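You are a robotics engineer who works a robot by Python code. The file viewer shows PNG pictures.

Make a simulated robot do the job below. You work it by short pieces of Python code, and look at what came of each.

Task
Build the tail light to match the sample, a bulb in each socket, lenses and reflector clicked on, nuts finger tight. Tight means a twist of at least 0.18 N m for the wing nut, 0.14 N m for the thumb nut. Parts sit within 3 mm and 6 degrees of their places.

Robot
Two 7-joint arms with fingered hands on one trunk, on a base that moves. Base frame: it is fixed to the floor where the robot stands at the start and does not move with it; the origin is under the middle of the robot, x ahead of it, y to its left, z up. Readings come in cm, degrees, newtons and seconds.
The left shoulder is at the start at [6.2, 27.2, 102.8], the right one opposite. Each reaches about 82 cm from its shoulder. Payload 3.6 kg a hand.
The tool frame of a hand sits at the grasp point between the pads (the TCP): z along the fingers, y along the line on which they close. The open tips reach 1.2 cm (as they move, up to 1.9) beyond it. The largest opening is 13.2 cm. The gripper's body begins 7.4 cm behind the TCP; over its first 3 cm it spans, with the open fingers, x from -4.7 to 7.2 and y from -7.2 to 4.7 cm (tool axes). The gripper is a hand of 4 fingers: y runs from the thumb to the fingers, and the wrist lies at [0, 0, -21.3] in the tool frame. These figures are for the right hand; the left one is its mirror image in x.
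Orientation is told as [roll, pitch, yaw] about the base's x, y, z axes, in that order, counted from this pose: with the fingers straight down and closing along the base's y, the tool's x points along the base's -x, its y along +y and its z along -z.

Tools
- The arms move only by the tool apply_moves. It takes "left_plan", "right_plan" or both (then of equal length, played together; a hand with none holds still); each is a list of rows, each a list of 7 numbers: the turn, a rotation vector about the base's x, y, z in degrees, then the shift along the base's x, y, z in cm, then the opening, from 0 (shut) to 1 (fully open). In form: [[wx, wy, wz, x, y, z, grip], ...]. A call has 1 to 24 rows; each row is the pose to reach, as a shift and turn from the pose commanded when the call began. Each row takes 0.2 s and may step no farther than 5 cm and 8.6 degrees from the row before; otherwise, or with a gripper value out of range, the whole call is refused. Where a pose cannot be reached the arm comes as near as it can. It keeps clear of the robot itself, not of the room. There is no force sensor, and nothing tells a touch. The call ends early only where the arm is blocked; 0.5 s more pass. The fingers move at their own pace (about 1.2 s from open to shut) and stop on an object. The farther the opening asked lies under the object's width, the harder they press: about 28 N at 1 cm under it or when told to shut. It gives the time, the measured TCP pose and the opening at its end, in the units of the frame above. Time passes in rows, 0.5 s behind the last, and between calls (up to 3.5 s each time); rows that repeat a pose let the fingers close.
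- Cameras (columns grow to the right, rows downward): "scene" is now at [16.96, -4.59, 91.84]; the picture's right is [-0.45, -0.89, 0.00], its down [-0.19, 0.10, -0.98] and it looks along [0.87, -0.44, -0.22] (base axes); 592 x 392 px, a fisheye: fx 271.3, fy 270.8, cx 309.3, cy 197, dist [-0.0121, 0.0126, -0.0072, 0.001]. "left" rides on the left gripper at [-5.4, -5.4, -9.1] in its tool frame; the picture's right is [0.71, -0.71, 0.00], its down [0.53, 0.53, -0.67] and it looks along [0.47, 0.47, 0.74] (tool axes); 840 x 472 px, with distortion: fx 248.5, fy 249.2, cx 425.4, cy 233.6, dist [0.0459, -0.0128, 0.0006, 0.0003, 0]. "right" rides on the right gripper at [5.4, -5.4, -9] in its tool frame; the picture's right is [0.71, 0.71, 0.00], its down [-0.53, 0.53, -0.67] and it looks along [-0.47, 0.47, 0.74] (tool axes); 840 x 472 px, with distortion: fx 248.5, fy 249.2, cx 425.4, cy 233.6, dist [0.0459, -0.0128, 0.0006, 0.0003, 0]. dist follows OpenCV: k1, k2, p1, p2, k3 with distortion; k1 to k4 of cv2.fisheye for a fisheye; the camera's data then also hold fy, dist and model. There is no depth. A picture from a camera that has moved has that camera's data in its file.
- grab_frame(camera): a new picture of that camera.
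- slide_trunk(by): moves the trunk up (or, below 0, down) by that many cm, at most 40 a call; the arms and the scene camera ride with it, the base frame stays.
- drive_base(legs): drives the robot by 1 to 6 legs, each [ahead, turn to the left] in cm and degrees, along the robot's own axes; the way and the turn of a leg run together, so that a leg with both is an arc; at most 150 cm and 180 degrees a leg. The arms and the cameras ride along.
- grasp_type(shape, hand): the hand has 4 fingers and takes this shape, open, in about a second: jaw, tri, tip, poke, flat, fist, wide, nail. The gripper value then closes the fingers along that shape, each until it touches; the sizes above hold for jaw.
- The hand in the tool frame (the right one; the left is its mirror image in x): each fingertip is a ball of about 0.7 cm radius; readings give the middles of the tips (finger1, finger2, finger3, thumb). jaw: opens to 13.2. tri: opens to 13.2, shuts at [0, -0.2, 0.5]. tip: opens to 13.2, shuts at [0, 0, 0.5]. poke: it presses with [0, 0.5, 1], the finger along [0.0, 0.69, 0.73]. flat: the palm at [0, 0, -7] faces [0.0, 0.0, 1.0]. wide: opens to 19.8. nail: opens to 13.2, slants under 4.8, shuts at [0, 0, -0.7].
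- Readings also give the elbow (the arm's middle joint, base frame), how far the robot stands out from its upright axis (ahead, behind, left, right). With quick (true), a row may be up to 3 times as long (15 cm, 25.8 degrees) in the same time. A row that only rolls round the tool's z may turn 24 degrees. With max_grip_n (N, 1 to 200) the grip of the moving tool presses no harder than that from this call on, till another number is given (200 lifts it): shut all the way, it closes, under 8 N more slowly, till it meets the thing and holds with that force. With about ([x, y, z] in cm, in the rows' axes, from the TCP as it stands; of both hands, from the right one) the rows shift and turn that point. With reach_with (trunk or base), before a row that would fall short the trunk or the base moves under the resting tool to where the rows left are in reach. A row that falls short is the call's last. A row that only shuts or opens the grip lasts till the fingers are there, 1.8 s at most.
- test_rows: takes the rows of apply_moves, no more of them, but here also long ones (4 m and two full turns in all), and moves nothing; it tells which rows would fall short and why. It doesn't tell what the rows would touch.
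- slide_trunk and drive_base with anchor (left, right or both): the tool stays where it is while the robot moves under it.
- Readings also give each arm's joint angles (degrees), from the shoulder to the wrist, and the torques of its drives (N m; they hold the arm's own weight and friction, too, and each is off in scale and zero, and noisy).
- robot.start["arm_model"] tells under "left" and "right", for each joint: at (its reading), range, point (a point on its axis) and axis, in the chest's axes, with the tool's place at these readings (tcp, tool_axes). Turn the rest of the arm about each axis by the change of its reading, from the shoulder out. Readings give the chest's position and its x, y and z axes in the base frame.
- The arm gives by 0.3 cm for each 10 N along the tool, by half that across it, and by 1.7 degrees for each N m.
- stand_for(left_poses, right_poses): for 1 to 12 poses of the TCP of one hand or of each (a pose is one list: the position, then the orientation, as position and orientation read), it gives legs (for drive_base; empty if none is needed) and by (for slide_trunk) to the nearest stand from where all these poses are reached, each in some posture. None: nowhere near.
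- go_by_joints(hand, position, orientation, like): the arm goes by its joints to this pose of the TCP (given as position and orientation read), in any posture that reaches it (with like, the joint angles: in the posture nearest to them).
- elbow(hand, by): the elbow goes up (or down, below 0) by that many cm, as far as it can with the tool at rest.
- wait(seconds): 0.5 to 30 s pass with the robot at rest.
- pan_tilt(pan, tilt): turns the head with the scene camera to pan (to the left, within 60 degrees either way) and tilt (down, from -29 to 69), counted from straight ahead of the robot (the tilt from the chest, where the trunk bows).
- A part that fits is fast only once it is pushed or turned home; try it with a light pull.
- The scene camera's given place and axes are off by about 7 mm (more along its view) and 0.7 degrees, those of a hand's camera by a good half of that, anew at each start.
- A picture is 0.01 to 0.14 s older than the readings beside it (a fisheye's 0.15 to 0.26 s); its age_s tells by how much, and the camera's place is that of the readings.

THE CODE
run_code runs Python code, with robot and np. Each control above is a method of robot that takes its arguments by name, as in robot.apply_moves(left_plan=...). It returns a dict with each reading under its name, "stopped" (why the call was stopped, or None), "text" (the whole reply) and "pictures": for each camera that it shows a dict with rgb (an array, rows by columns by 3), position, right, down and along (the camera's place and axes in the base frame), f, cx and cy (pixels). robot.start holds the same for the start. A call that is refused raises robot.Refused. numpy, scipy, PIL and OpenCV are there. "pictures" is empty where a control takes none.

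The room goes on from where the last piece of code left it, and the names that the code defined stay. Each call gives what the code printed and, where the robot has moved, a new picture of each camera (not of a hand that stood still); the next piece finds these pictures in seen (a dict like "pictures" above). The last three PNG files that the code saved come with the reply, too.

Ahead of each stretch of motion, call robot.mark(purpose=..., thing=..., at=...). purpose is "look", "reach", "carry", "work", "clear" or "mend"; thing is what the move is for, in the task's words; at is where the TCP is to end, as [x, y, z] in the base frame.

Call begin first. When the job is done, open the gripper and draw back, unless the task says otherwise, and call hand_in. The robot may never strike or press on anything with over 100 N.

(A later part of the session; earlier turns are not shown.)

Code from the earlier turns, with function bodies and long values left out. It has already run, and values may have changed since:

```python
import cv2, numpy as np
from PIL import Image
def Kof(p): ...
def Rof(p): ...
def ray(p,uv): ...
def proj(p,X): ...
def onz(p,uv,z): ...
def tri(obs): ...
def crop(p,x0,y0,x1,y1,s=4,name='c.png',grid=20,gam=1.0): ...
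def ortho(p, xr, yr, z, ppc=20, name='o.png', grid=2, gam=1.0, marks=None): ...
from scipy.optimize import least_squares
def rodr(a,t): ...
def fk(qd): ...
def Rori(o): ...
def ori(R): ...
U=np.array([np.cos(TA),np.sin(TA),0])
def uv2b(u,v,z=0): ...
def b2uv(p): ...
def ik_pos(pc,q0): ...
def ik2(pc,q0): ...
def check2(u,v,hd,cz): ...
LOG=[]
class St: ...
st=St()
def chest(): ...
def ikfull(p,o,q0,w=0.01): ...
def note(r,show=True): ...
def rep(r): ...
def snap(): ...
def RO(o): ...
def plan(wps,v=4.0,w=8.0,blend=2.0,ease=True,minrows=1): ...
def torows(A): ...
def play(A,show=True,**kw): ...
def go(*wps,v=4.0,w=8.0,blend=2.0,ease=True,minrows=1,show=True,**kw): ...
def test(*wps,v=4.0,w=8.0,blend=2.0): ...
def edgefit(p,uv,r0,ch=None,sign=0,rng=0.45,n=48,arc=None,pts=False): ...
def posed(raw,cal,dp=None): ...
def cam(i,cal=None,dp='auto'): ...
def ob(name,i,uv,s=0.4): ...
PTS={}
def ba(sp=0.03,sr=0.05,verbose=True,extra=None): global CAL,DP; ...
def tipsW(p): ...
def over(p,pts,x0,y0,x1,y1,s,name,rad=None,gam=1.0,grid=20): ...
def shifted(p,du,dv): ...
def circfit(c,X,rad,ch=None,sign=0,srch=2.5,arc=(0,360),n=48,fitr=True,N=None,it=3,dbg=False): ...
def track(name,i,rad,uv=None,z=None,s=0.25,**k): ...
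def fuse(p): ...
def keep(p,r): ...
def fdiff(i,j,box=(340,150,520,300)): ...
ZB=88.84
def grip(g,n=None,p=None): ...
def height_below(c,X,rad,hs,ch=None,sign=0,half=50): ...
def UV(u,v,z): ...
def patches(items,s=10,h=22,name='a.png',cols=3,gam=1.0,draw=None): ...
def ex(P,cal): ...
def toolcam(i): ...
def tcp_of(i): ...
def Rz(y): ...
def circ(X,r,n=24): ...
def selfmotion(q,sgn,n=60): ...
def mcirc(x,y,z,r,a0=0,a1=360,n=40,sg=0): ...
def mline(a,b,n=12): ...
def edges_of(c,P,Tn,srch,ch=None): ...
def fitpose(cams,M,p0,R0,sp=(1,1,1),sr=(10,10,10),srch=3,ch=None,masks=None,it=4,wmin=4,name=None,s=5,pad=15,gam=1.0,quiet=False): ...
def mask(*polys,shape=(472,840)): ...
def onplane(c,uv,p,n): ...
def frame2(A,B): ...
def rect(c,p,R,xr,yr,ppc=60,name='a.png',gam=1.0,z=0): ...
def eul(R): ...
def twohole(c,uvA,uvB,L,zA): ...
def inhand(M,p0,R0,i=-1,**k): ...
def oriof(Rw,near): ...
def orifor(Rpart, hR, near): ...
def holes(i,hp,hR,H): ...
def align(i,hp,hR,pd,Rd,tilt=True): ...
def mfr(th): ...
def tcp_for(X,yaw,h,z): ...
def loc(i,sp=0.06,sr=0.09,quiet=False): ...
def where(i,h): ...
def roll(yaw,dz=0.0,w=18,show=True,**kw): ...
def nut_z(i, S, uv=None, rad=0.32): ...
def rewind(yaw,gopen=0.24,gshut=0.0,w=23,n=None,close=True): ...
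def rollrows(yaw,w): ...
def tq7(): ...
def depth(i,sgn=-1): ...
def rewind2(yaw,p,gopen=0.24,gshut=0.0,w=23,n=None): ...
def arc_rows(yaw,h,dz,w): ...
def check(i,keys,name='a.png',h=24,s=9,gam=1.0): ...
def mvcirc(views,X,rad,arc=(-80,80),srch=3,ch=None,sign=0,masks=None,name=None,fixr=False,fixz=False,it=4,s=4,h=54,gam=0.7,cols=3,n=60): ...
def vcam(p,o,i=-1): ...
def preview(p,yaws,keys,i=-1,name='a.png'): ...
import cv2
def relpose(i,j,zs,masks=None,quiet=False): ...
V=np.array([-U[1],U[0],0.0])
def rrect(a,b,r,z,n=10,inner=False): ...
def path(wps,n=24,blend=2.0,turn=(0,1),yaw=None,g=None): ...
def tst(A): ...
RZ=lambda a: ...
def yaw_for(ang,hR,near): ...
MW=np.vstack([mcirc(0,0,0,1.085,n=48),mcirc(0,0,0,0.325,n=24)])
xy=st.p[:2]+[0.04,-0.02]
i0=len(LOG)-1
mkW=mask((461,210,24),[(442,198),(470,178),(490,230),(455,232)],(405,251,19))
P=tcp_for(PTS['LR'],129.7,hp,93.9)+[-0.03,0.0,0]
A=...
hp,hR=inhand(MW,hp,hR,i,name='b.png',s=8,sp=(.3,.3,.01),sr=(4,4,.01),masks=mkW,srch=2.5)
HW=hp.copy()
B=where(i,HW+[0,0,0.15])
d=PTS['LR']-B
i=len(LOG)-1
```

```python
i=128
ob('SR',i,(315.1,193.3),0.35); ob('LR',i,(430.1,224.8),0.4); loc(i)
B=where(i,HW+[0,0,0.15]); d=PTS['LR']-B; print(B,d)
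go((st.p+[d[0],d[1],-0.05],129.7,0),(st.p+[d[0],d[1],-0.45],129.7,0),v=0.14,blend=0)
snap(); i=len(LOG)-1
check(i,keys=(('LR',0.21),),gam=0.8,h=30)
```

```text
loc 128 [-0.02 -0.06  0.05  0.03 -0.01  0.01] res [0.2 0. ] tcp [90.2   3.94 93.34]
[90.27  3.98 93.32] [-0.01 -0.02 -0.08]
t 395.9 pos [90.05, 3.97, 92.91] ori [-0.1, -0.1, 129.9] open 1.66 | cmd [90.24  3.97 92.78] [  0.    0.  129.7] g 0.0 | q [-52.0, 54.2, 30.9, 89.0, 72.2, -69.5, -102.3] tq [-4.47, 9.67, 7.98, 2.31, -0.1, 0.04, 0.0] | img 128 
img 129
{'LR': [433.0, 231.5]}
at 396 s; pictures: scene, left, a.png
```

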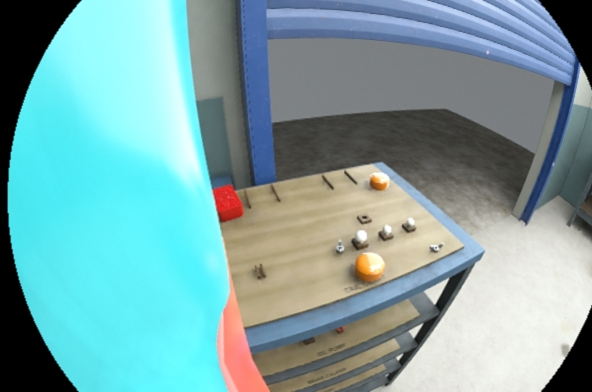

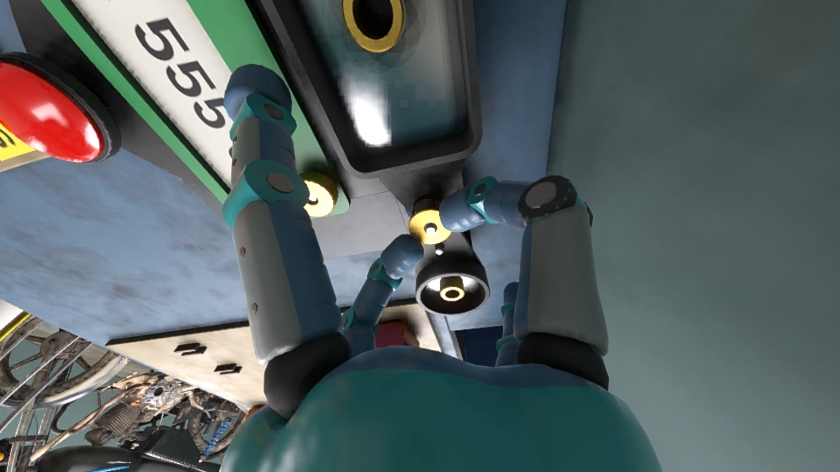

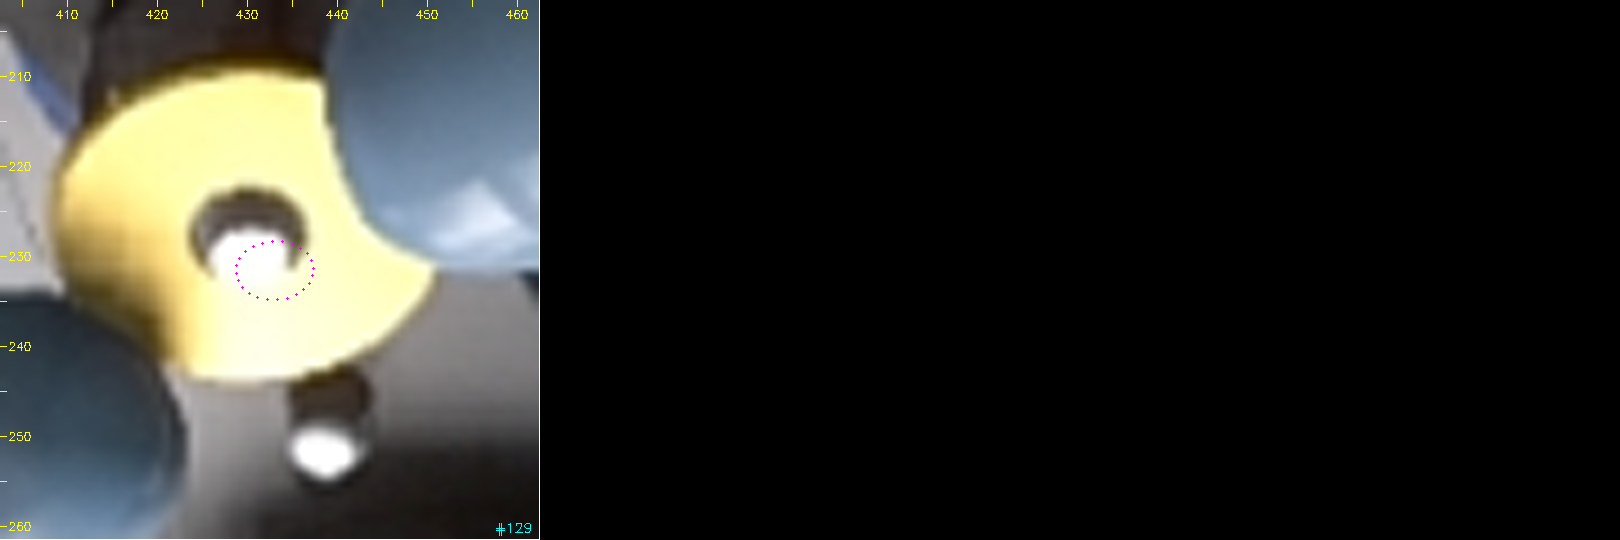

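```python
go((st.p+[0,0,-0.68],129.7,0),v=0.3)
robot.mark(purpose='clear',thing='washer',at=[90.24,3.97,96])
grip(0.22); snap(); i=len(LOG)-1
patches([(62,(523,100)),(63,(540,118)),(110,(655,163)),(109,(622,133)),(53,(42,112)),(55,(10,130)),(115,(50,238)),(77,(603,255)),(78,(620,287))],h=55,s=4,cols=3,gam=0.7,name='a.png')
patches([(88,(146,180)),(89,(105,210)),(124,(192,195)),(125,(165,212)),(126,(195,190)),(78,(310,205))],h=42,s=5,cols=3,gam=0.7,name='b.png')
```

```text
t 396.9 pos [90.38, 3.96, 92.19] ori [-0.1, -0.1, 129.8] open 1.66 | cmd [90.24  3.97 92.1 ] [  0.    0.  129.7] g 0.0 | q [-51.2, 53.9, 30.0, 88.1, 71.8, -69.0, -102.6] tq [-4.6, 9.29, 7.28, 1.7, -0.11, -0.2, -0.04] | img 129 
t 398.4 pos [90.36, 3.99, 92.2] ori [-0.1, -0.1, 129.9] open 2.89 | cmd [90.24  3.97 92.1 ] [  0.    0.  129.7] g 0.22 | q [-51.2, 53.9, 30.0, 88.1, 71.8, -69.0, -102.6] tq [-4.34, 10.44, 8.03, 2.1, -0.01, 0.01, -0.03] | img 129 
[[-9.55, -0.03, -0.99], [0.07, 2.11, -0.64], [9.4, 0.03, -0.71], [-0.05, -2.1, -0.73]]
img 130
at 398 s; pictures: scene, left, a.png, b.png
```

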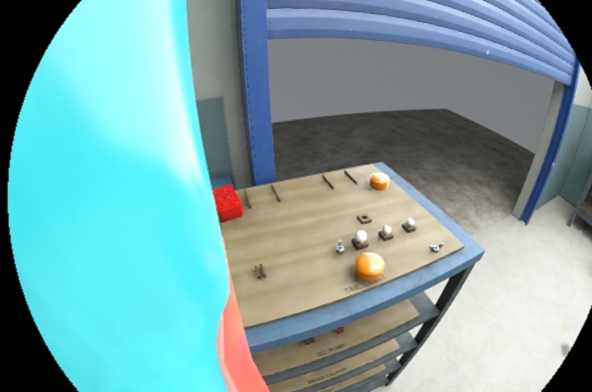

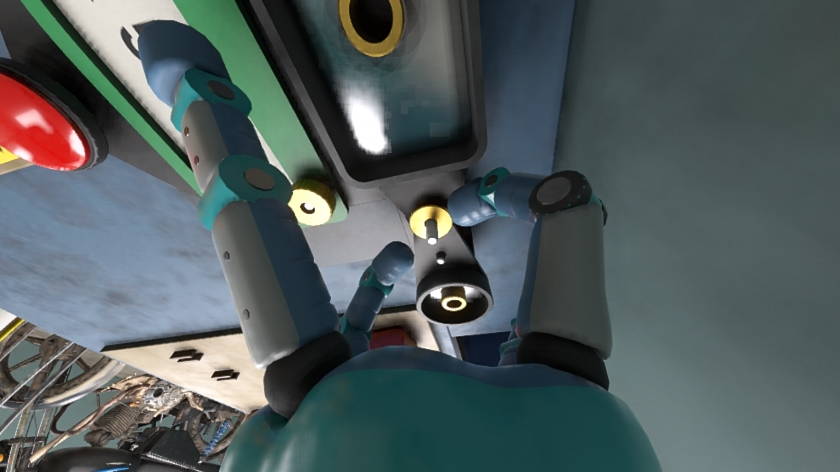

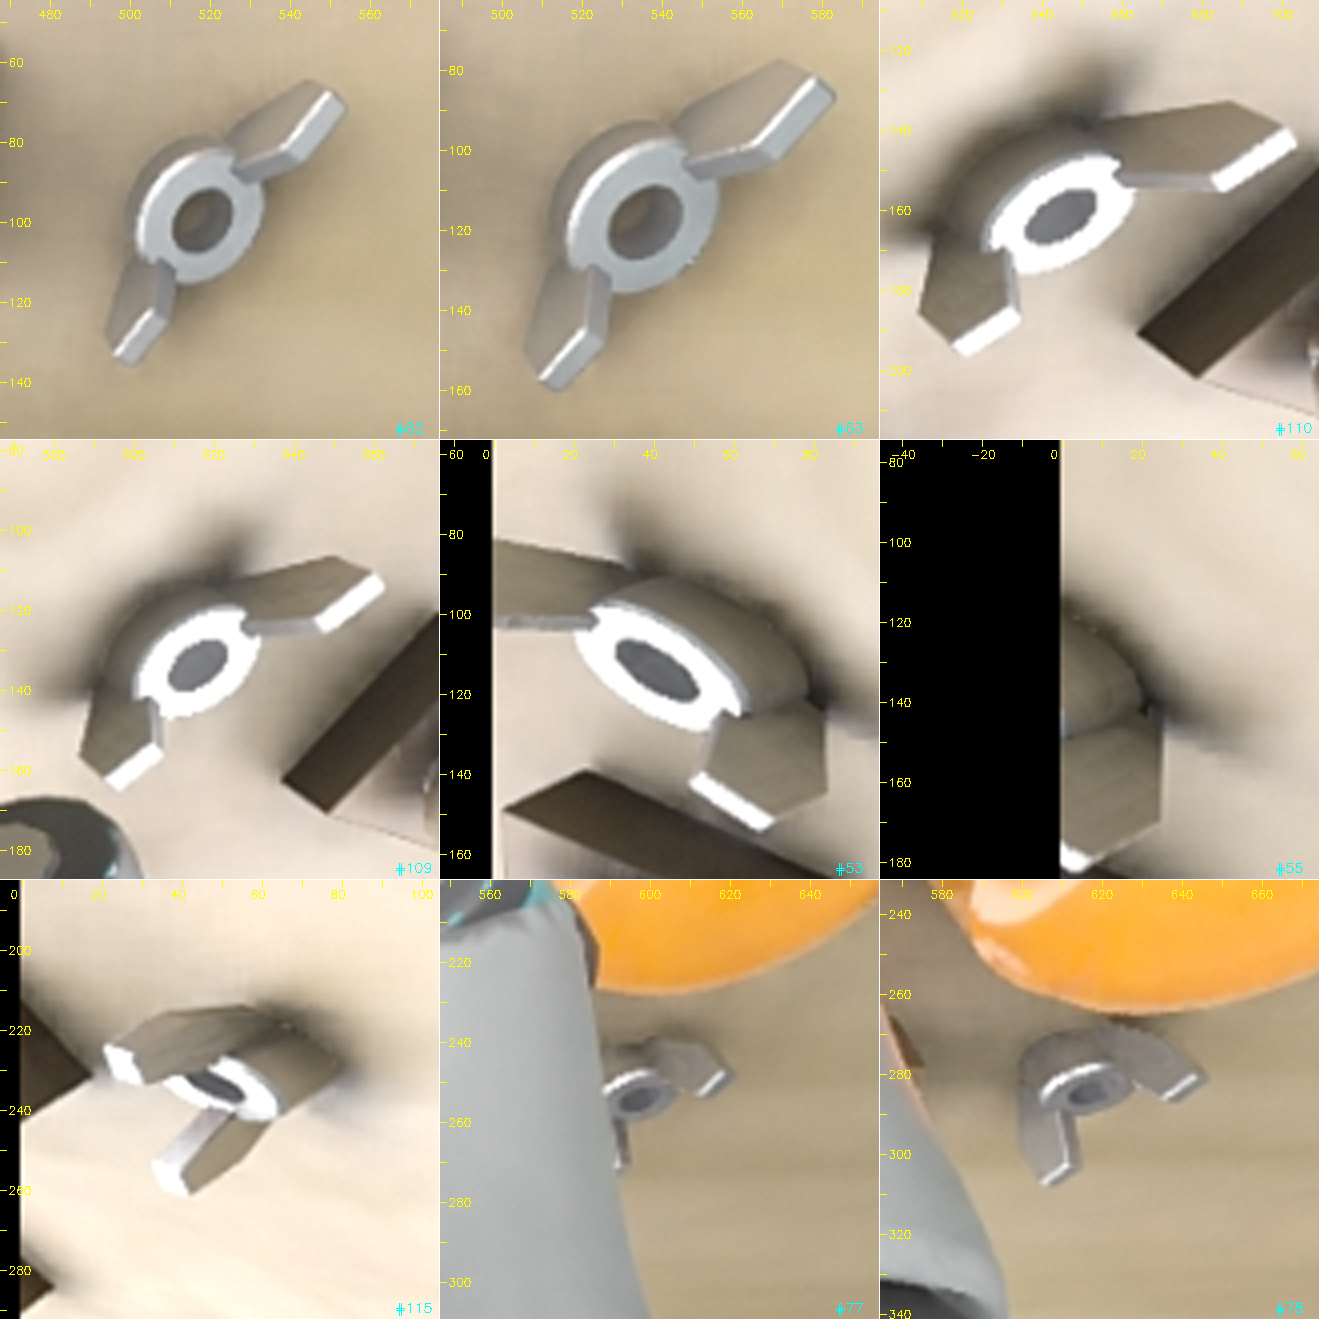

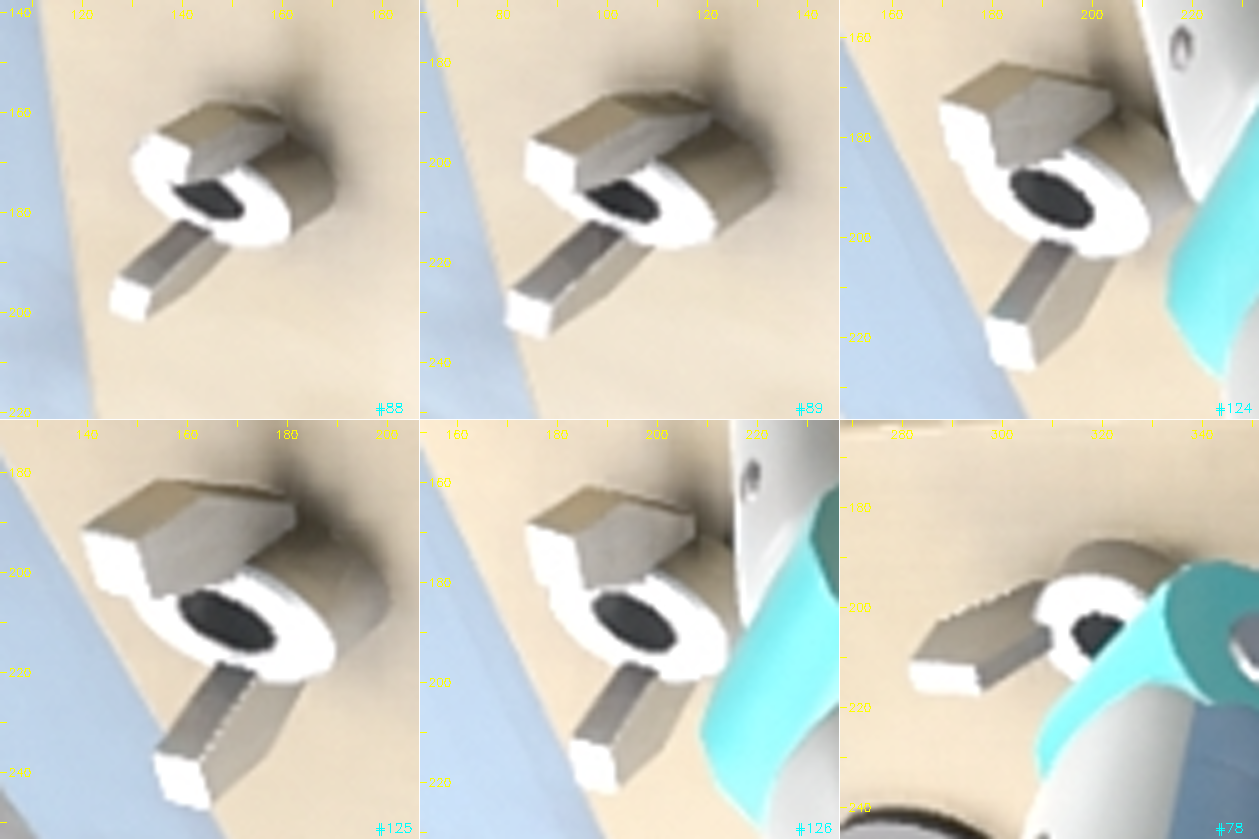

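```python
def T3(*o): X,e=tri([(cam(j),uv) for j,uv in o]); print(X.round(2),e); return X
h1=T3((62,(518,99.3)),(63,(535.7,118.2)),(110,(644.5,161.5)),(109,(616,133.7)),(53,(41.7,114.3)))
Ao=T3((62,(551.5,69)),(63,(580.5,84)),(110,(619,195)),(109,(594.5,163)))
Ai=T3((62,(541,84)),(63,(567.5,100.5)),(110,(632.5,185)),(109,(605.5,154.5)))
Bo=T3((62,(498,134.5)),(63,(512,158.5)),(110,(702,141)),(109,(660.5,112)),(53,(69,152)))
Bi=T3((62,(507,122.5)),(63,(523.5,145.5)),(110,(684,153.5)),(109,(646,124)),(53,(51.5,140.5)))
Bl=T3((62,(494,128)),(63,(506,151)),(110,(686.5,132.5)),(109,(650,106.5)))
print('span',np.linalg.norm(Ao-Bo),np.linalg.norm(Ai-Bi),'ang',np.degrees(np.arctan2(*(Bo-Ao)[1::-1])),'low corner r',np.linalg.norm((Bl-h1)[:2]))
hub=mvcirc([62,63,110,109,53],h1,0.72,arc=(95,265),sign=0,srch=2.5,name='a.png',h=40,s=4)
h2=T3((88,(145,177)),(124,(191.7,192)),(125,(168,209.5)),(126,(195.3,188)),(78,(319,205.5)))
Co=T3((88,(129.3,200.5)),(89,(84,233.5)),(124,(184,225)),(125,(160,245.5)),(78,(282,214)))
print('ang2',np.degrees(np.arctan2(*(Co-h2)[1::-1])),np.linalg.norm((Co-h2)[:2]))
```

```text
[ 64.3  -35.08  89.57] [0.05, 0.06, 0.02, 0.05, 0.02]
[ 62.87 -34.75  90.33] [0.04, 0.07, 0.02, 0.06]
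[ 63.42 -34.82  90.35] [0.04, 0.1, 0.03, 0.05]
[ 65.75 -35.42  90.33] [0.05, 0.08, 0.03, 0.07, 0.03]
[ 65.16 -35.31  90.33] [0.05, 0.08, 0.04, 0.06, 0.01]
[ 65.78 -35.44  89.52] [0.07, 0.07, 0.03, 0.06]
span 2.9543555075120733 1.8111309838411502 ang -13.12561426814627 low corner r 1.5231413273221792
circle [64.304, -35.077, 89.676, 0.593] med 0.29
[ 58.97 -52.85  89.55] [0.04, 0.01, 0.05, 0.05, 0.07]
[ 58.94 -54.25  90.39] [0.04, 0.03, 0.01, 0.04, 0.05]
ang2 -91.38363079319996 1.3992818562512706
at 398 s; pictures: a.png
```

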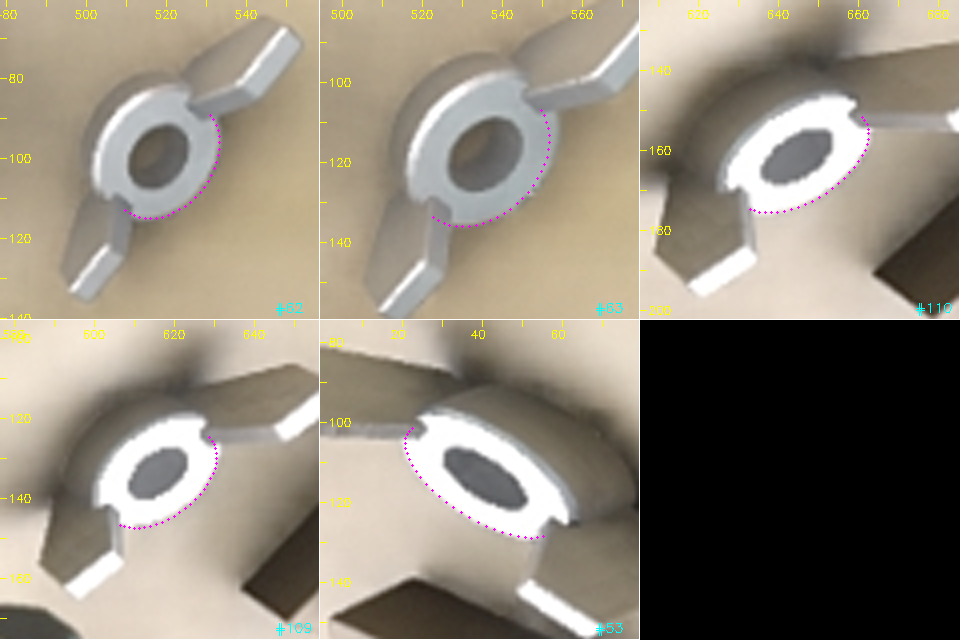

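```python
for j,uv in ((63,(389,188)),(62,(373.5,175)),(89,(372,174)),(88,(349,159)),(97,(357,165)),(38,(318,140)),(0,(284,117))):
    print(j,LOG[j]['open'],LOG[j]['tips'][0],[onplane(toolcam(j),uv,[0,-w,0],np.array([0,1.,0]))[0].round(2) for w in (0.7,0.85)])
patches([(63,(375,195)),(62,(362,182)),(88,(340,168)),(38,(310,150))],h=50,s=4,name='c.png',cols=4)
B1=np.array([65.2,-39,91.0]); L1=np.array([59,-38,90.8])
patches([(j,proj(cam(j),B1)[0]) for j in (62,63,53,55,109,110,88,89)],h=56,s=3,cols=4,gam=0.8,name='a.png')
patches([(j,proj(cam(j),L1)[0]) for j in (77,78,29,30,33,36)],h=80,s=3,cols=3,gam=0.8,name='b.png')
```

```text
63 1.76 [-1.57  0.01  0.55] [array([-3.05, -0.7 , -0.74]), array([-3.14, -0.85, -1.01])]
62 3.63 [-2.51  0.    0.56] [array([-3.84, -0.7 , -0.7 ]), array([-3.9 , -0.85, -0.97])]
89 3.52 [-2.42 -0.08  0.46] [array([-3.91, -0.7 , -0.71]), array([-3.97, -0.85, -0.98])]
88 5.65 [-3.56 -0.09  0.49] [array([-4.89, -0.7 , -0.91]), array([-4.92, -0.85, -1.18])]
97 5.22 [-3.14 -0.01  0.46] [array([-4.56, -0.7 , -0.89]), array([-4.59, -0.85, -1.16])]
38 8.76 [-4.87 -0.02  0.52] [array([-6.01, -0.7 , -1.2 ]), array([-6.  , -0.85, -1.46])]
0 13.19 [-7.31  0.    0.5 ] [array([-7.07, -0.7 , -1.37]), array([-7.03, -0.85, -1.63])]
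at 398 s; pictures: c.png, a.png, b.png
```

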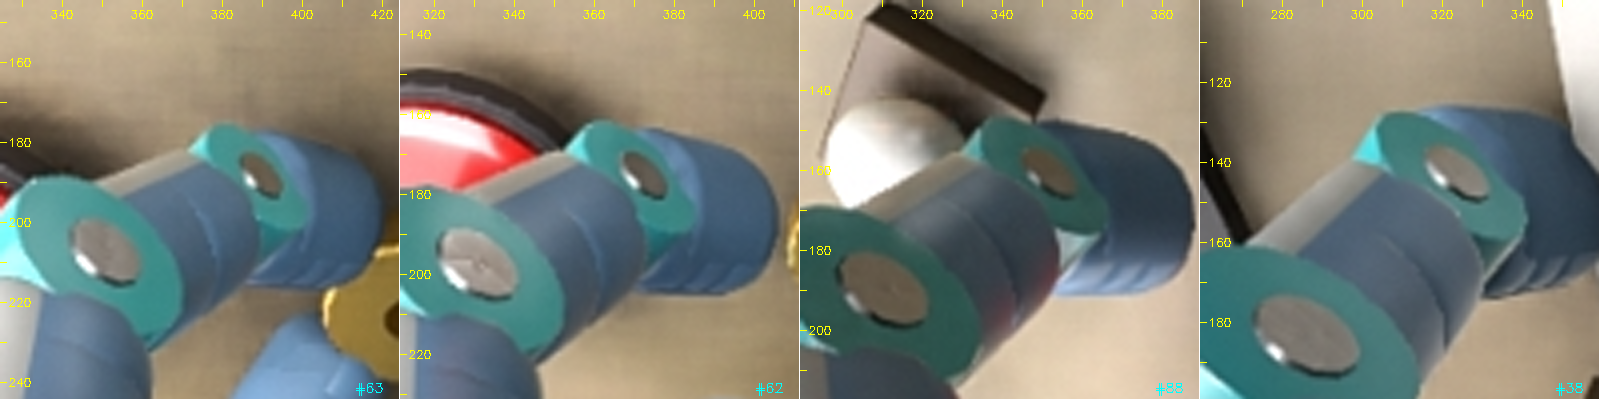

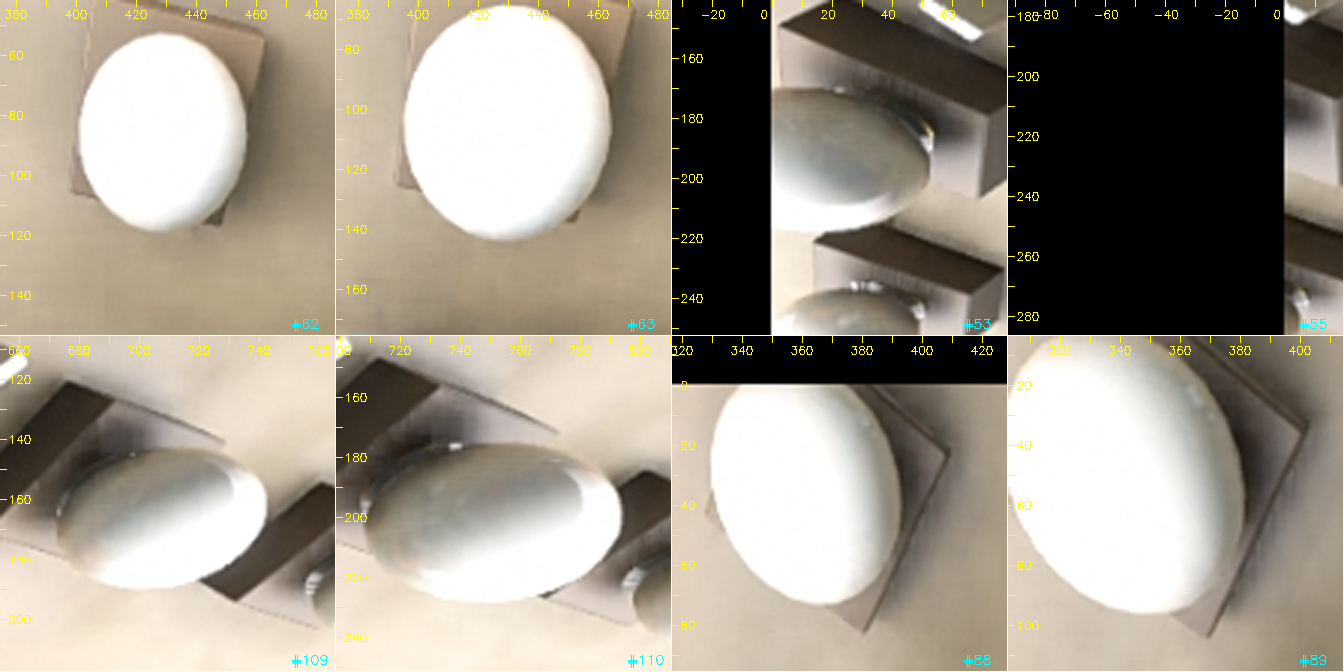

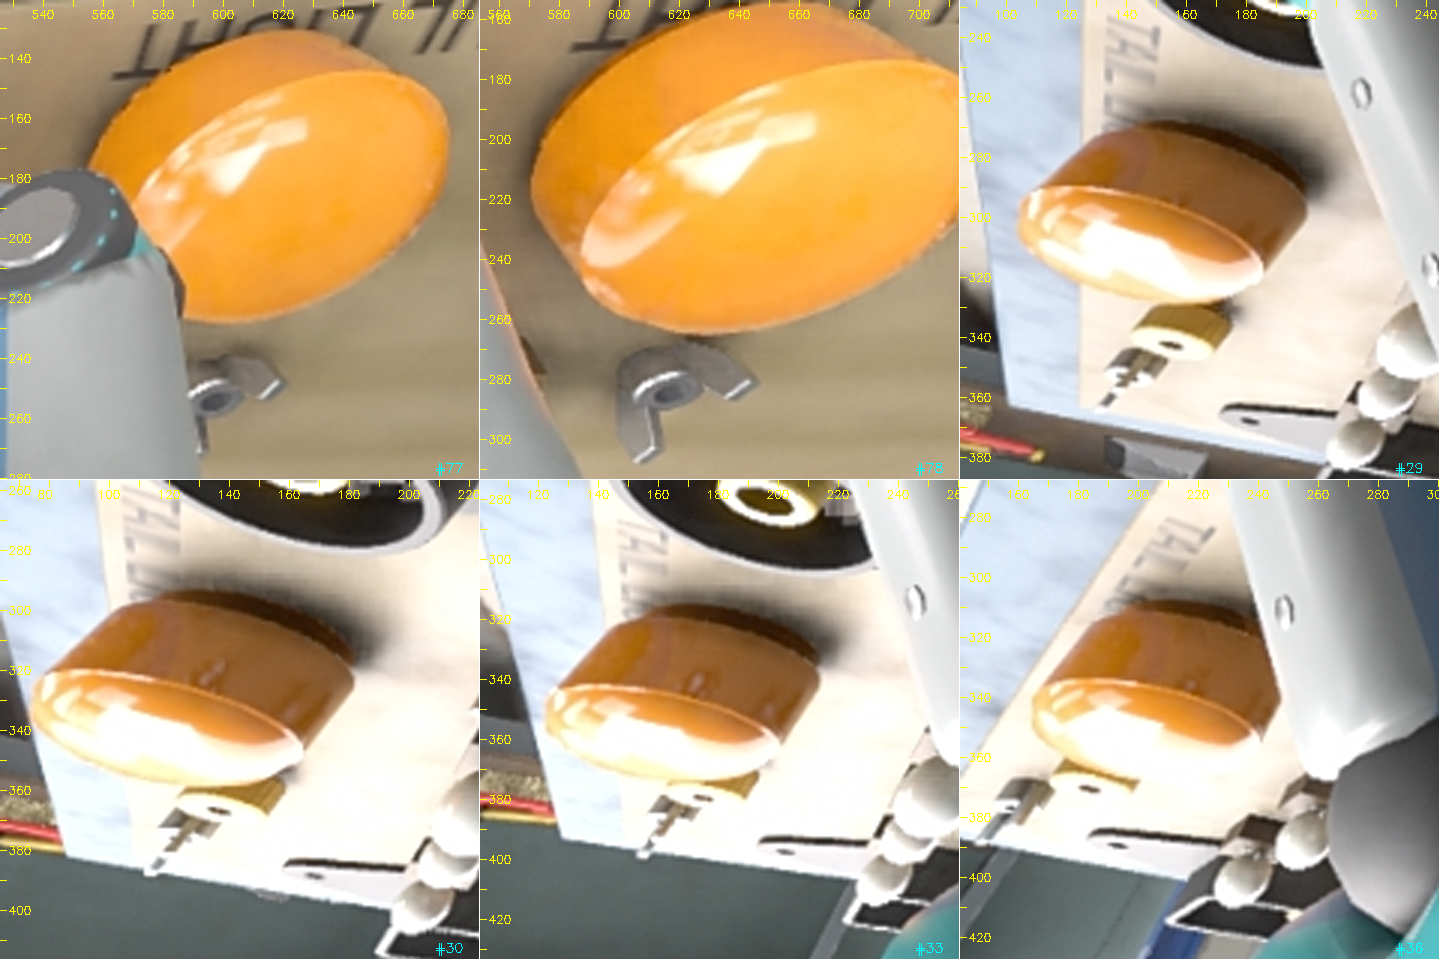

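```python
def sphpts(c,X,r,A):
    d=X-c['position']; D=np.linalg.norm(d); d=d/D; e1=np.cross(d,[0,0,1.0]); e1/=np.linalg.norm(e1); e2=np.cross(e1,d)
    rr=r*np.sqrt(1-(r/D)**2); C=X-d*r*r/D
    return C+rr*(np.outer(np.cos(A),e1)+np.outer(np.sin(A),e2)),-np.outer(np.sin(A),e1)+np.outer(np.cos(A),e2)
def sphfit(views,X,r,arc=(0,360),srch=4,name=None,h=50,s=4,cols=4,masks=None,fixr=False,zprior=None,it=4,gam=1.0,ch=None):
    C=[cam(j) if np.isscalar(j) else j for j in views]; x=np.r_[np.array(X,float),r]; x0=x.copy(); A=np.radians(np.linspace(*arc,40,endpoint=False))
    for k in range(it):
        E=[]
        for a,c in enumerate(C):
            P,Tn=sphpts(c,x[:3],x[3],A); Q,nn,W=edges_of(c,P,Tn,srch,ch); W=np.sqrt(np.clip(W/15,0,1))
            if masks and masks[a] is not None: W=W*(masks[a][np.clip(Q[:,1].round().astype(int),0,471),np.clip(Q[:,0].round().astype(int),0,839)]==0)
            E.append((Q,nn,W))
        f=lambda y:np.r_[np.concatenate([W*((proj(c,sphpts(c,y[:3],y[3],A)[0])-Q)*nn).sum(1) for c,(Q,nn,W) in zip(C,E)]),(y[3]-x0[3])*(300 if fixr else .01),(y[2]-x0[2])/(zprior or 100)]
        r_=least_squares(f,x,loss='cauchy',f_scale=0.6); x=r_.x; srch=max(1.5,srch*0.7)
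    print('sphere',x.round(3).tolist(),'med %.2f'%np.median(np.abs(r_.fun)))
    if name: patches([(j,proj(c,x[:3])[0],sphpts(c,x[:3],x[3],A)[0]) for j,c in zip(views,C)],h=h,s=s,cols=cols,name=name,gam=gam)
    return x
X=T3((62,(428.5,85.5)),(63,(430,104)),(109,(707,166)),(110,(751,202)),(89,(342,49)))
b0=sphfit([62,63,109,110,88,89],X,1.1,name='a.png',h=56,s=3,cols=3)
X=T3((62,(272,45)),(63,(234,55)),(124,(371,76)),(109,(783,191)))
b1=sphfit([62,63,124,126,109,125],X,0.9,name='b.png',h=50,s=3,cols=3)
X=T3((96,(402,18)),(124,(356,220)),(89,(263,264)),(62,(92,8)))
b2=sphfit([96,97,124,125,126,89],X,0.9)
l1t=T3((77,(622,187)),(78,(653,219)),(30,(120,340)),(29,(146,310)))
l1=mvcirc([77,78,29,30,33],l1t-[0,0,0.1],2.2,arc=(-85,85),sign=0,srch=5,name='c.png',h=85,s=3,cols=3)
l1b=mvcirc([77,78,29,30,33],l1[:3]-[0,0,1.9],2.35,arc=(-80,80),sign=0,srch=6)
```

```text
[ 64.85 -39.17  90.97] [0.08, 0.1, 0.16, 0.13, 0.16]
sphere [64.867, -39.167, 90.947, 1.077] med 0.58
[ 65.64 -44.97  90.49] [0.07, 0.06, 0.08, 0.11]
sphere [65.588, -44.907, 90.727, 0.821] med 0.21
[ 66.34 -50.75  90.57] [0.07, 0.02, 0.19, 0.2]
sphere [66.315, -50.809, 90.544, 0.844] med 0.19
[ 57.97 -38.12  91.22] [0.13, 0.15, 0.11, 0.16]
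circle [58.108, -38.152, 91.173, 2.395] med 0.26
circle [58.11, -38.156, 89.477, 2.386] med 0.21
at 398 s; pictures: a.png, b.png, c.png
```

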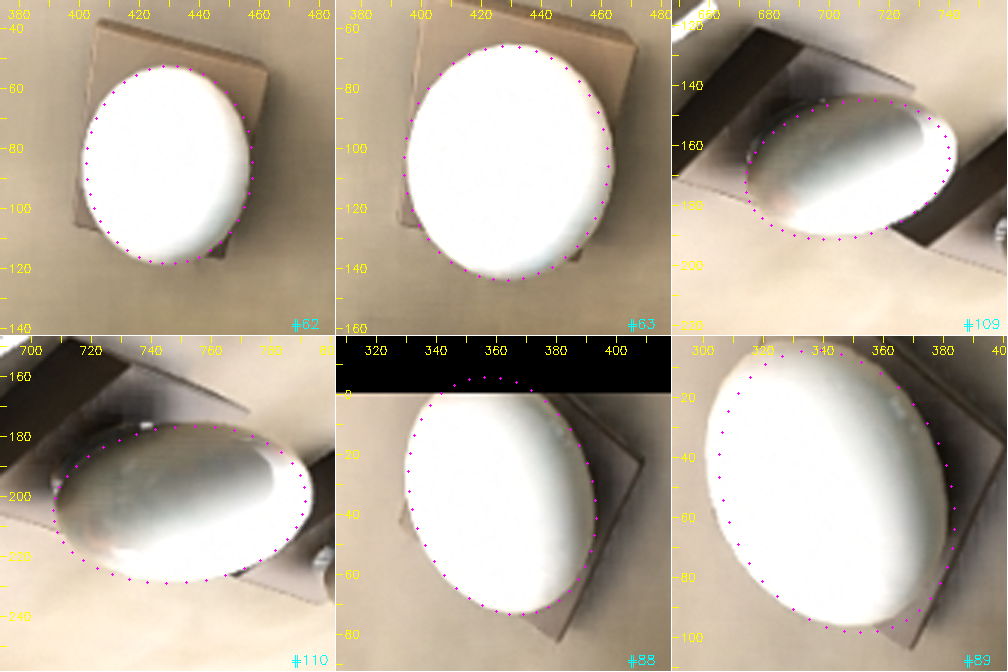

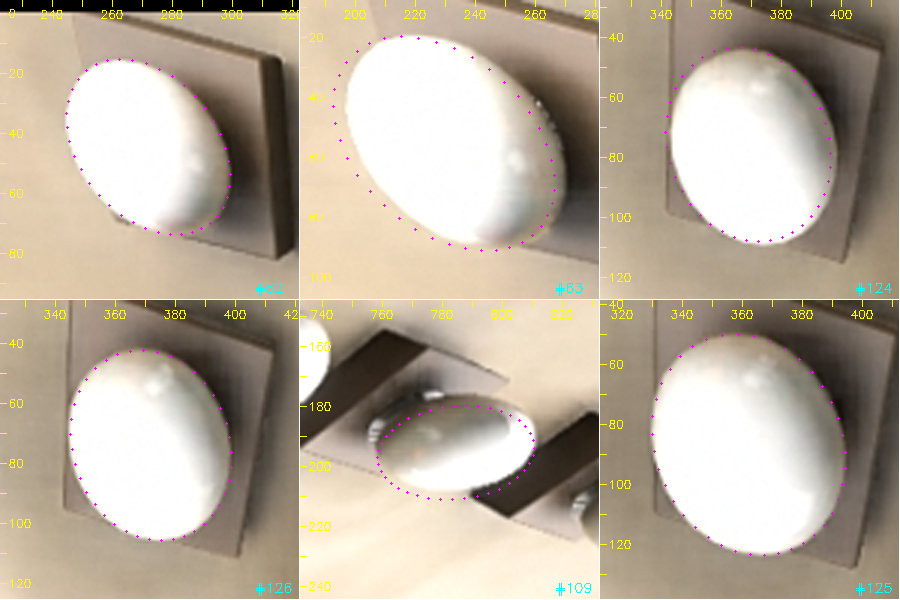

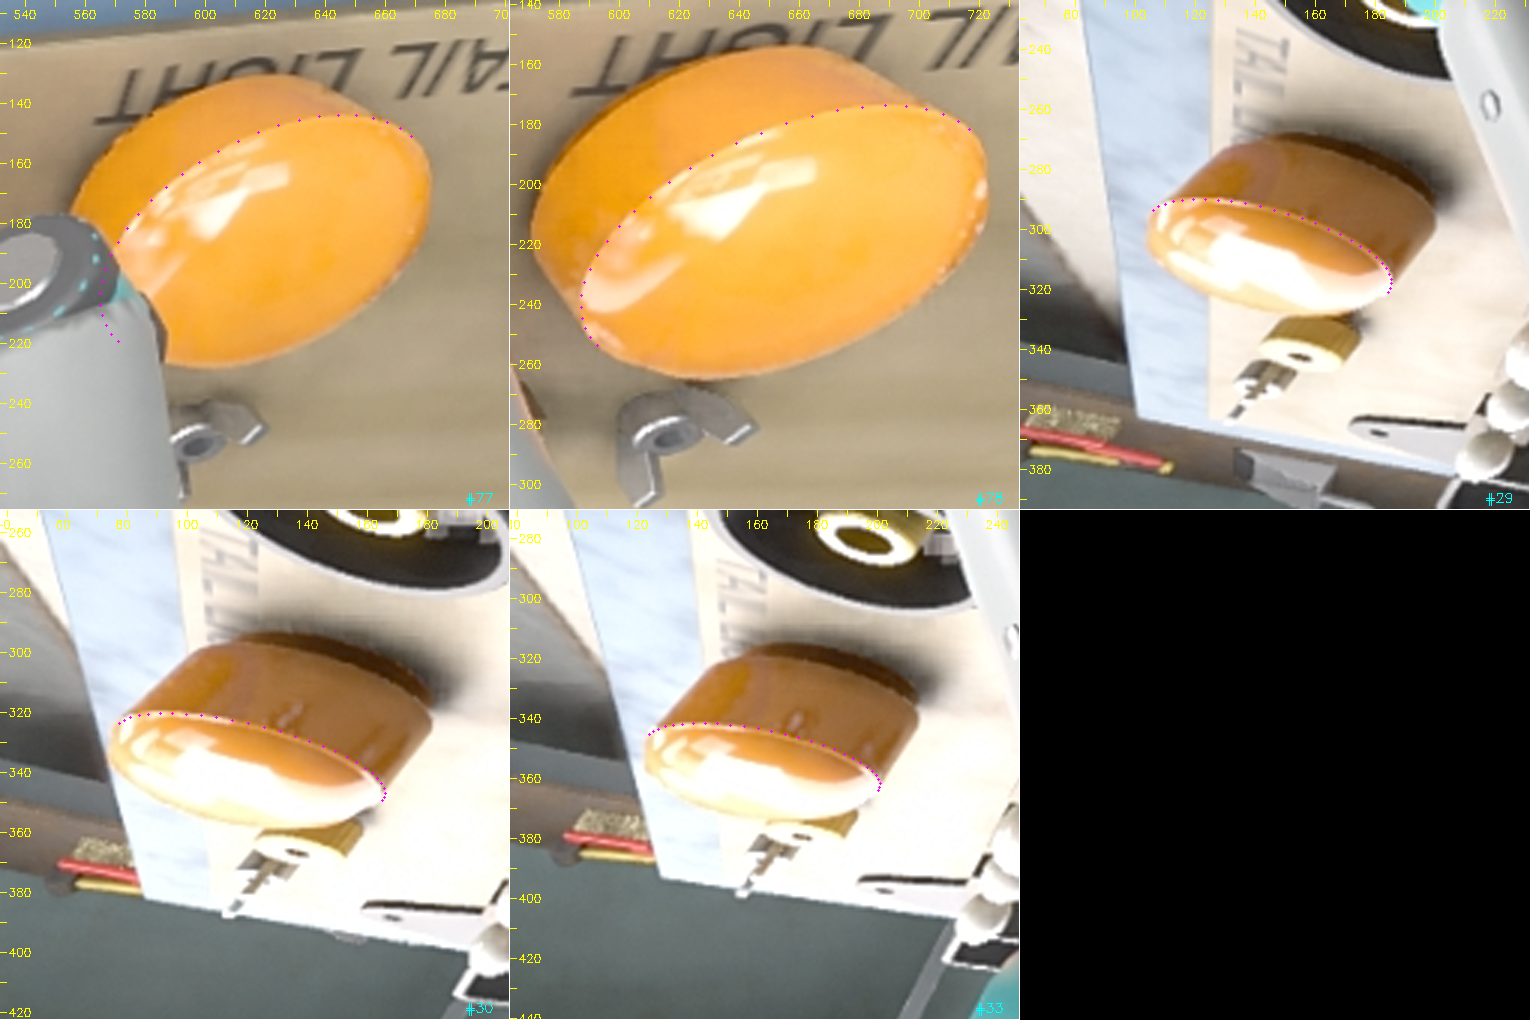

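```python
from scipy.ndimage import gaussian_filter
def wallview(j,u,vr,zr,ppc=10):
    vs=np.arange(vr[0],vr[1],1/ppc); zs=np.arange(zr[1],zr[0],-1/ppc); Vv,Zz=np.meshgrid(vs,zs)
    P=np.outer(np.full(Vv.size,u),U)+np.outer(Vv.ravel(),V); P[:,2]=Zz.ravel(); uv=proj(cam(j),P).astype(np.float32)
    return cv2.remap(LOG[j]['rgb'].astype(np.float32).mean(2),uv[:,0].reshape(Vv.shape),uv[:,1].reshape(Vv.shape),cv2.INTER_LINEAR,borderValue=np.nan),uv.reshape(*Vv.shape,2)
def sweep(j,k,vr,zr,okj,okk):
    out=[]
    for u in np.arange(95.5,101.1,0.25):
        a,ua=wallview(j,u,vr,zr); b,ub=wallview(k,u,vr,zr); m=okj(ua)&okk(ub)&np.isfinite(a)&np.isfinite(b)
        def hp_(x):
            x=np.where(m,x,0); w=m.astype(float); return gaussian_filter(x,1.5)/np.maximum(gaussian_filter(w,1.5),1e-3)-gaussian_filter(x,6)/np.maximum(gaussian_filter(w,6),1e-3)
        mm=gaussian_filter(m.astype(float),4)>0.97
        A_,B_=hp_(a)[mm],hp_(b)[mm]; out.append((u,round(float(np.corrcoef(A_,B_)[0,1]),2) if mm.sum()>200 else None))
    print(j,k,out)
R_=lambda u:(u[...,0]>630)&(u[...,1]>2)&(u[...,1]<469)&(u[...,0]<838); L_=lambda u:(u[...,0]<245)&(u[...,0]>2)&(u[...,1]>2)&(u[...,1]<469)
sweep(104,130,(-40,-8),(89.5,102),R_,R_); sweep(104,108,(-40,-8),(89.5,102),R_,R_); sweep(111,114,(8,45),(89.5,102),L_,L_); sweep(74,69,(-30,10),(89.5,102),lambda u:R_(u)&(u[...,0]>700),lambda u:R_(u)&(u[...,0]>700))
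ims=[np.nan_to_num(wallview(j,97.1,(-45,-5),(88,102),25)[0]) for j in (104,130)]
Image.fromarray(np.clip(np.vstack([(x-gaussian_filter(x,25))*12+128 for x in ims]),0,255).astype(np.uint8)).save('a.png')
```

```text
104 130 [(np.float64(95.5), None), (np.float64(95.75), None), (np.float64(96.0), 0.32), (np.float64(96.25), 0.22), (np.float64(96.5), 0.24), (np.float64(96.75), 0.34), (np.float64(97.0), 0.45), (np.float64(97.25), 0.49), (np.float64(97.5), 0.44), (np.float64(97.75), 0.28), (np.float64(98.0), 0.19), (np.float64(98.25), 0.06), (np.float64(98.5), -0.06), (np.float64(98.75), -0.07), (np.float64(99.0), 0.04), (np.float64(99.25), 0.1), (np.float64(99.5), 0.11), (np.float64(99.75), 0.14), (np.float64(100.0), 0.17), (np.float64(100.25), 0.19), (np.float64(100.5), 0.21), (np.float64(100.75), 0.19), (np.float64(101.0), 0.17)]
104 108 [(np.float64(95.5), 0.64), (np.float64(95.75), 0.63), (np.float64(96.0), 0.59), (np.float64(96.25), 0.56), (np.float64(96.5), 0.56), (np.float64(96.75), 0.54), (np.float64(97.0), 0.52), (np.float64(97.25), 0.53), (np.float64(97.5), 0.53), (np.float64(97.75), 0.52), (np.float64(98.0), 0.49), (np.float64(98.25), 0.47), (np.float64(98.5), 0.44), (np.float64(98.75), 0.41), (np.float64(99.0), 0.4), (np.float64(99.25), 0.37), (np.float64(99.5), 0.35), (np.float64(99.75), 0.35), (np.float64(100.0), 0.33), (np.float64(100.25), 0.32), (np.float64(100.5), 0.33), (np.float64(100.75), 0.31), (np.float64(101.0), 0.31)]
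111 114 [(np.float64(95.5), 0.1), (np.float64(95.75), 0.13), (np.float64(96.0), 0.25), (np.float64(96.25), 0.36), (np.float64(96.5), 0.43), (np.float64(96.75), 0.48), (np.float64(97.0), 0.53), (np.float64(97.25), 0.54), (np.float64(97.5), 0.52), (np.float64(97.75), 0.51), (np.float64(98.0), 0.46), (np.float64(98.25), 0.44), (np.float64(98.5), 0.39), (np.float64(98.75), 0.35), (np.float64(99.0), 0.29), (np.float64(99.25), 0.27), (np.float64(99.5), 0.21), (np.float64(99.75), 0.19), (np.float64(100.0), 0.15), (np.float64(100.25), 0.13), (np.float64(100.5), 0.1), (np.float64(100.75), 0.08), (np.float64(101.0), 0.07)]
74 69 [(np.float64(95.5), 0.18), (np.float64(95.75), 0.32), (np.float64(96.0), 0.25), (np.float64(96.25), -0.19), (np.float64(96.5), 0.57), (np.float64(96.75), 0.43), (np.float64(97.0), 0.43), (np.float64(97.25), 0.34), (np.float64(97.5), -0.14), (np.float64(97.75), 0.52), (np.float64(98.0), 0.74), (np.float64(98.25), 0.71), (np.float64(98.5), 0.64), (np.float64(98.75), 0.38), (np.float64(99.0), 0.12), (np.float64(99.25), None), (np.float64(99.5), None), (np.float64(99.75), None), (np.float64(100.0), None), (np.float64(100.25), None), (np.float64(100.5), None), (np.float64(100.75), None), (np.float64(101.0), None)]
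at 398 s; pictures: a.png
```

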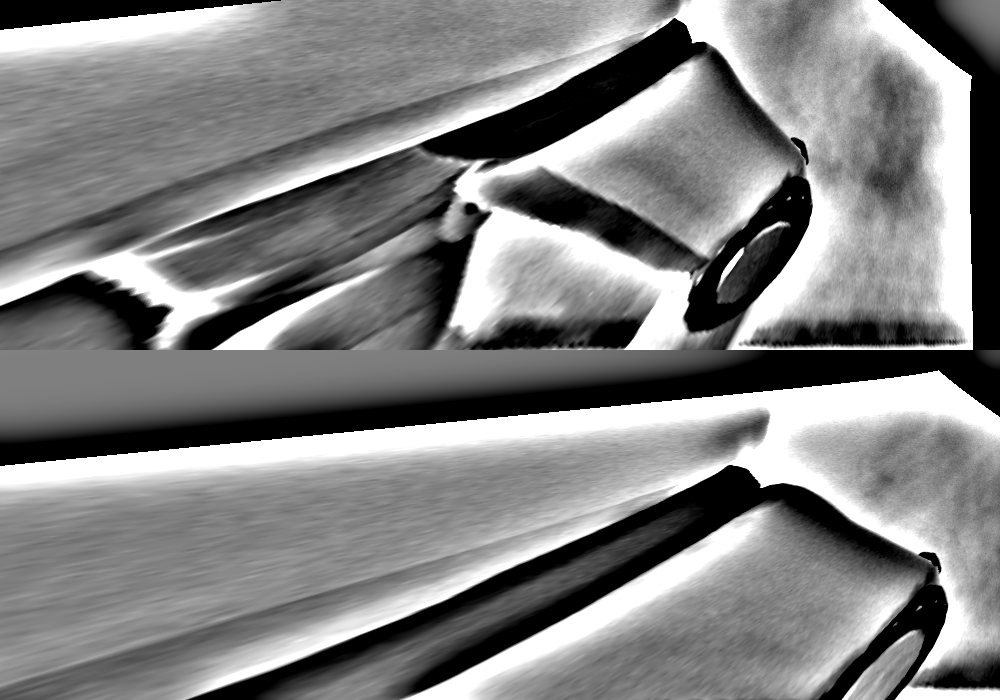

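```python
robot.mark(purpose='reach',thing='wing nut',at=[64.3,-35.08,90.08])
A=path([([90.24,3.97,95.6],0.22),([85,-3,97],0.3),([66.5,-32.5,95.3],0.6),([64.3,-35.08,94.4],0.6)],17,blend=1.2,turn=(4,-1),yaw=220)
assert tst(A); play(A)
note(robot.grasp_type(shape='jaw',hand='left')); st.g=1.0
A=[np.r_[64.3,-35.08,z,0,0,220,0.17] for z in (94.3,94.1,93.9,93.7,93.5,93.3,93.0,92.4,91.9)]
play(A,max_grip_n=10); print(st.r['left_fingertips'])
snap(); i=len(LOG)-1
def wing(sg): 
    return np.vstack([mline((sg*0.92,y,1.5),(sg*1.46,y,1.5),5) for y in (-0.1,0.1)]+[mline((sg*1.48,-0.08,1.5),(sg*1.48,0.08,1.5),2)])
MN=np.vstack([mcirc(0,0,0.73,0.315,n=24),wing(1),wing(-1)])
pN,RN=fitpose(cam(i),MN,[64.3,-35.08,ZB],RZ(-13.1),sp=(.2,.2,.02),sr=(.2,.2,3),srch=3,name='a.png',s=8,pad=30)
print(tcp_of(i)[0])
```

```text
rows 17 max step 3.2 cm 7.5 deg
every row is in reach
t 403.0 pos [64.33, -34.85, 94.31] ori [-0.1, 0.1, -140.2] open 7.84 | cmd [ 64.3  -35.08  94.4 ] [  0.   0. 220.] g 0.6 | q [7.7, 44.7, -20.9, 116.9, 45.5, -101.7, 59.5] tq [5.1, 7.5, 6.37, 5.02, 0.04, 0.04, -0.04] | img 130 
t 403.9 pos [64.35, -34.9, 94.34] ori [-0.1, 0.2, -140.2] open 13.02 | cmd [ 64.3  -35.08  94.4 ] [  0.   0. 220.] g 0.6 | q [7.8, 44.7, -20.9, 116.8, 45.5, -101.8, 59.4] tq [5.28, 6.82, 6.18, 4.89, 0.04, 0.05, -0.03] | img 130 
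t 406.2 pos [64.28, -34.96, 91.92] ori [-0.1, 0.2, -140.2] open 2.57 | cmd [ 64.3  -35.08  91.9 ] [  0.   0. 220.] g 0.17 | q [6.8, 43.5, -22.8, 113.4, 43.0, -98.0, 57.9] tq [4.9, 6.99, 6.24, 5.26, 0.05, 0.02, -0.03] | img 130 
[[-1.5, 0.01, 0.38], [0.07, 1.52, 0.34], [1.52, -0.05, 0.38], [0.05, -1.93, 0.42]]
img 131
fit p [64.293, -35.1, 88.842] dp [-0.01 -0.02  0.  ] drot [0.  0.  0.1] sd [0.02 0.01 0.02 0.2  0.2  0.47] n 48 inl 0.71
[ 64.28 -35.01  91.9 ]
at 406 s; pictures: scene, left, a.png
```

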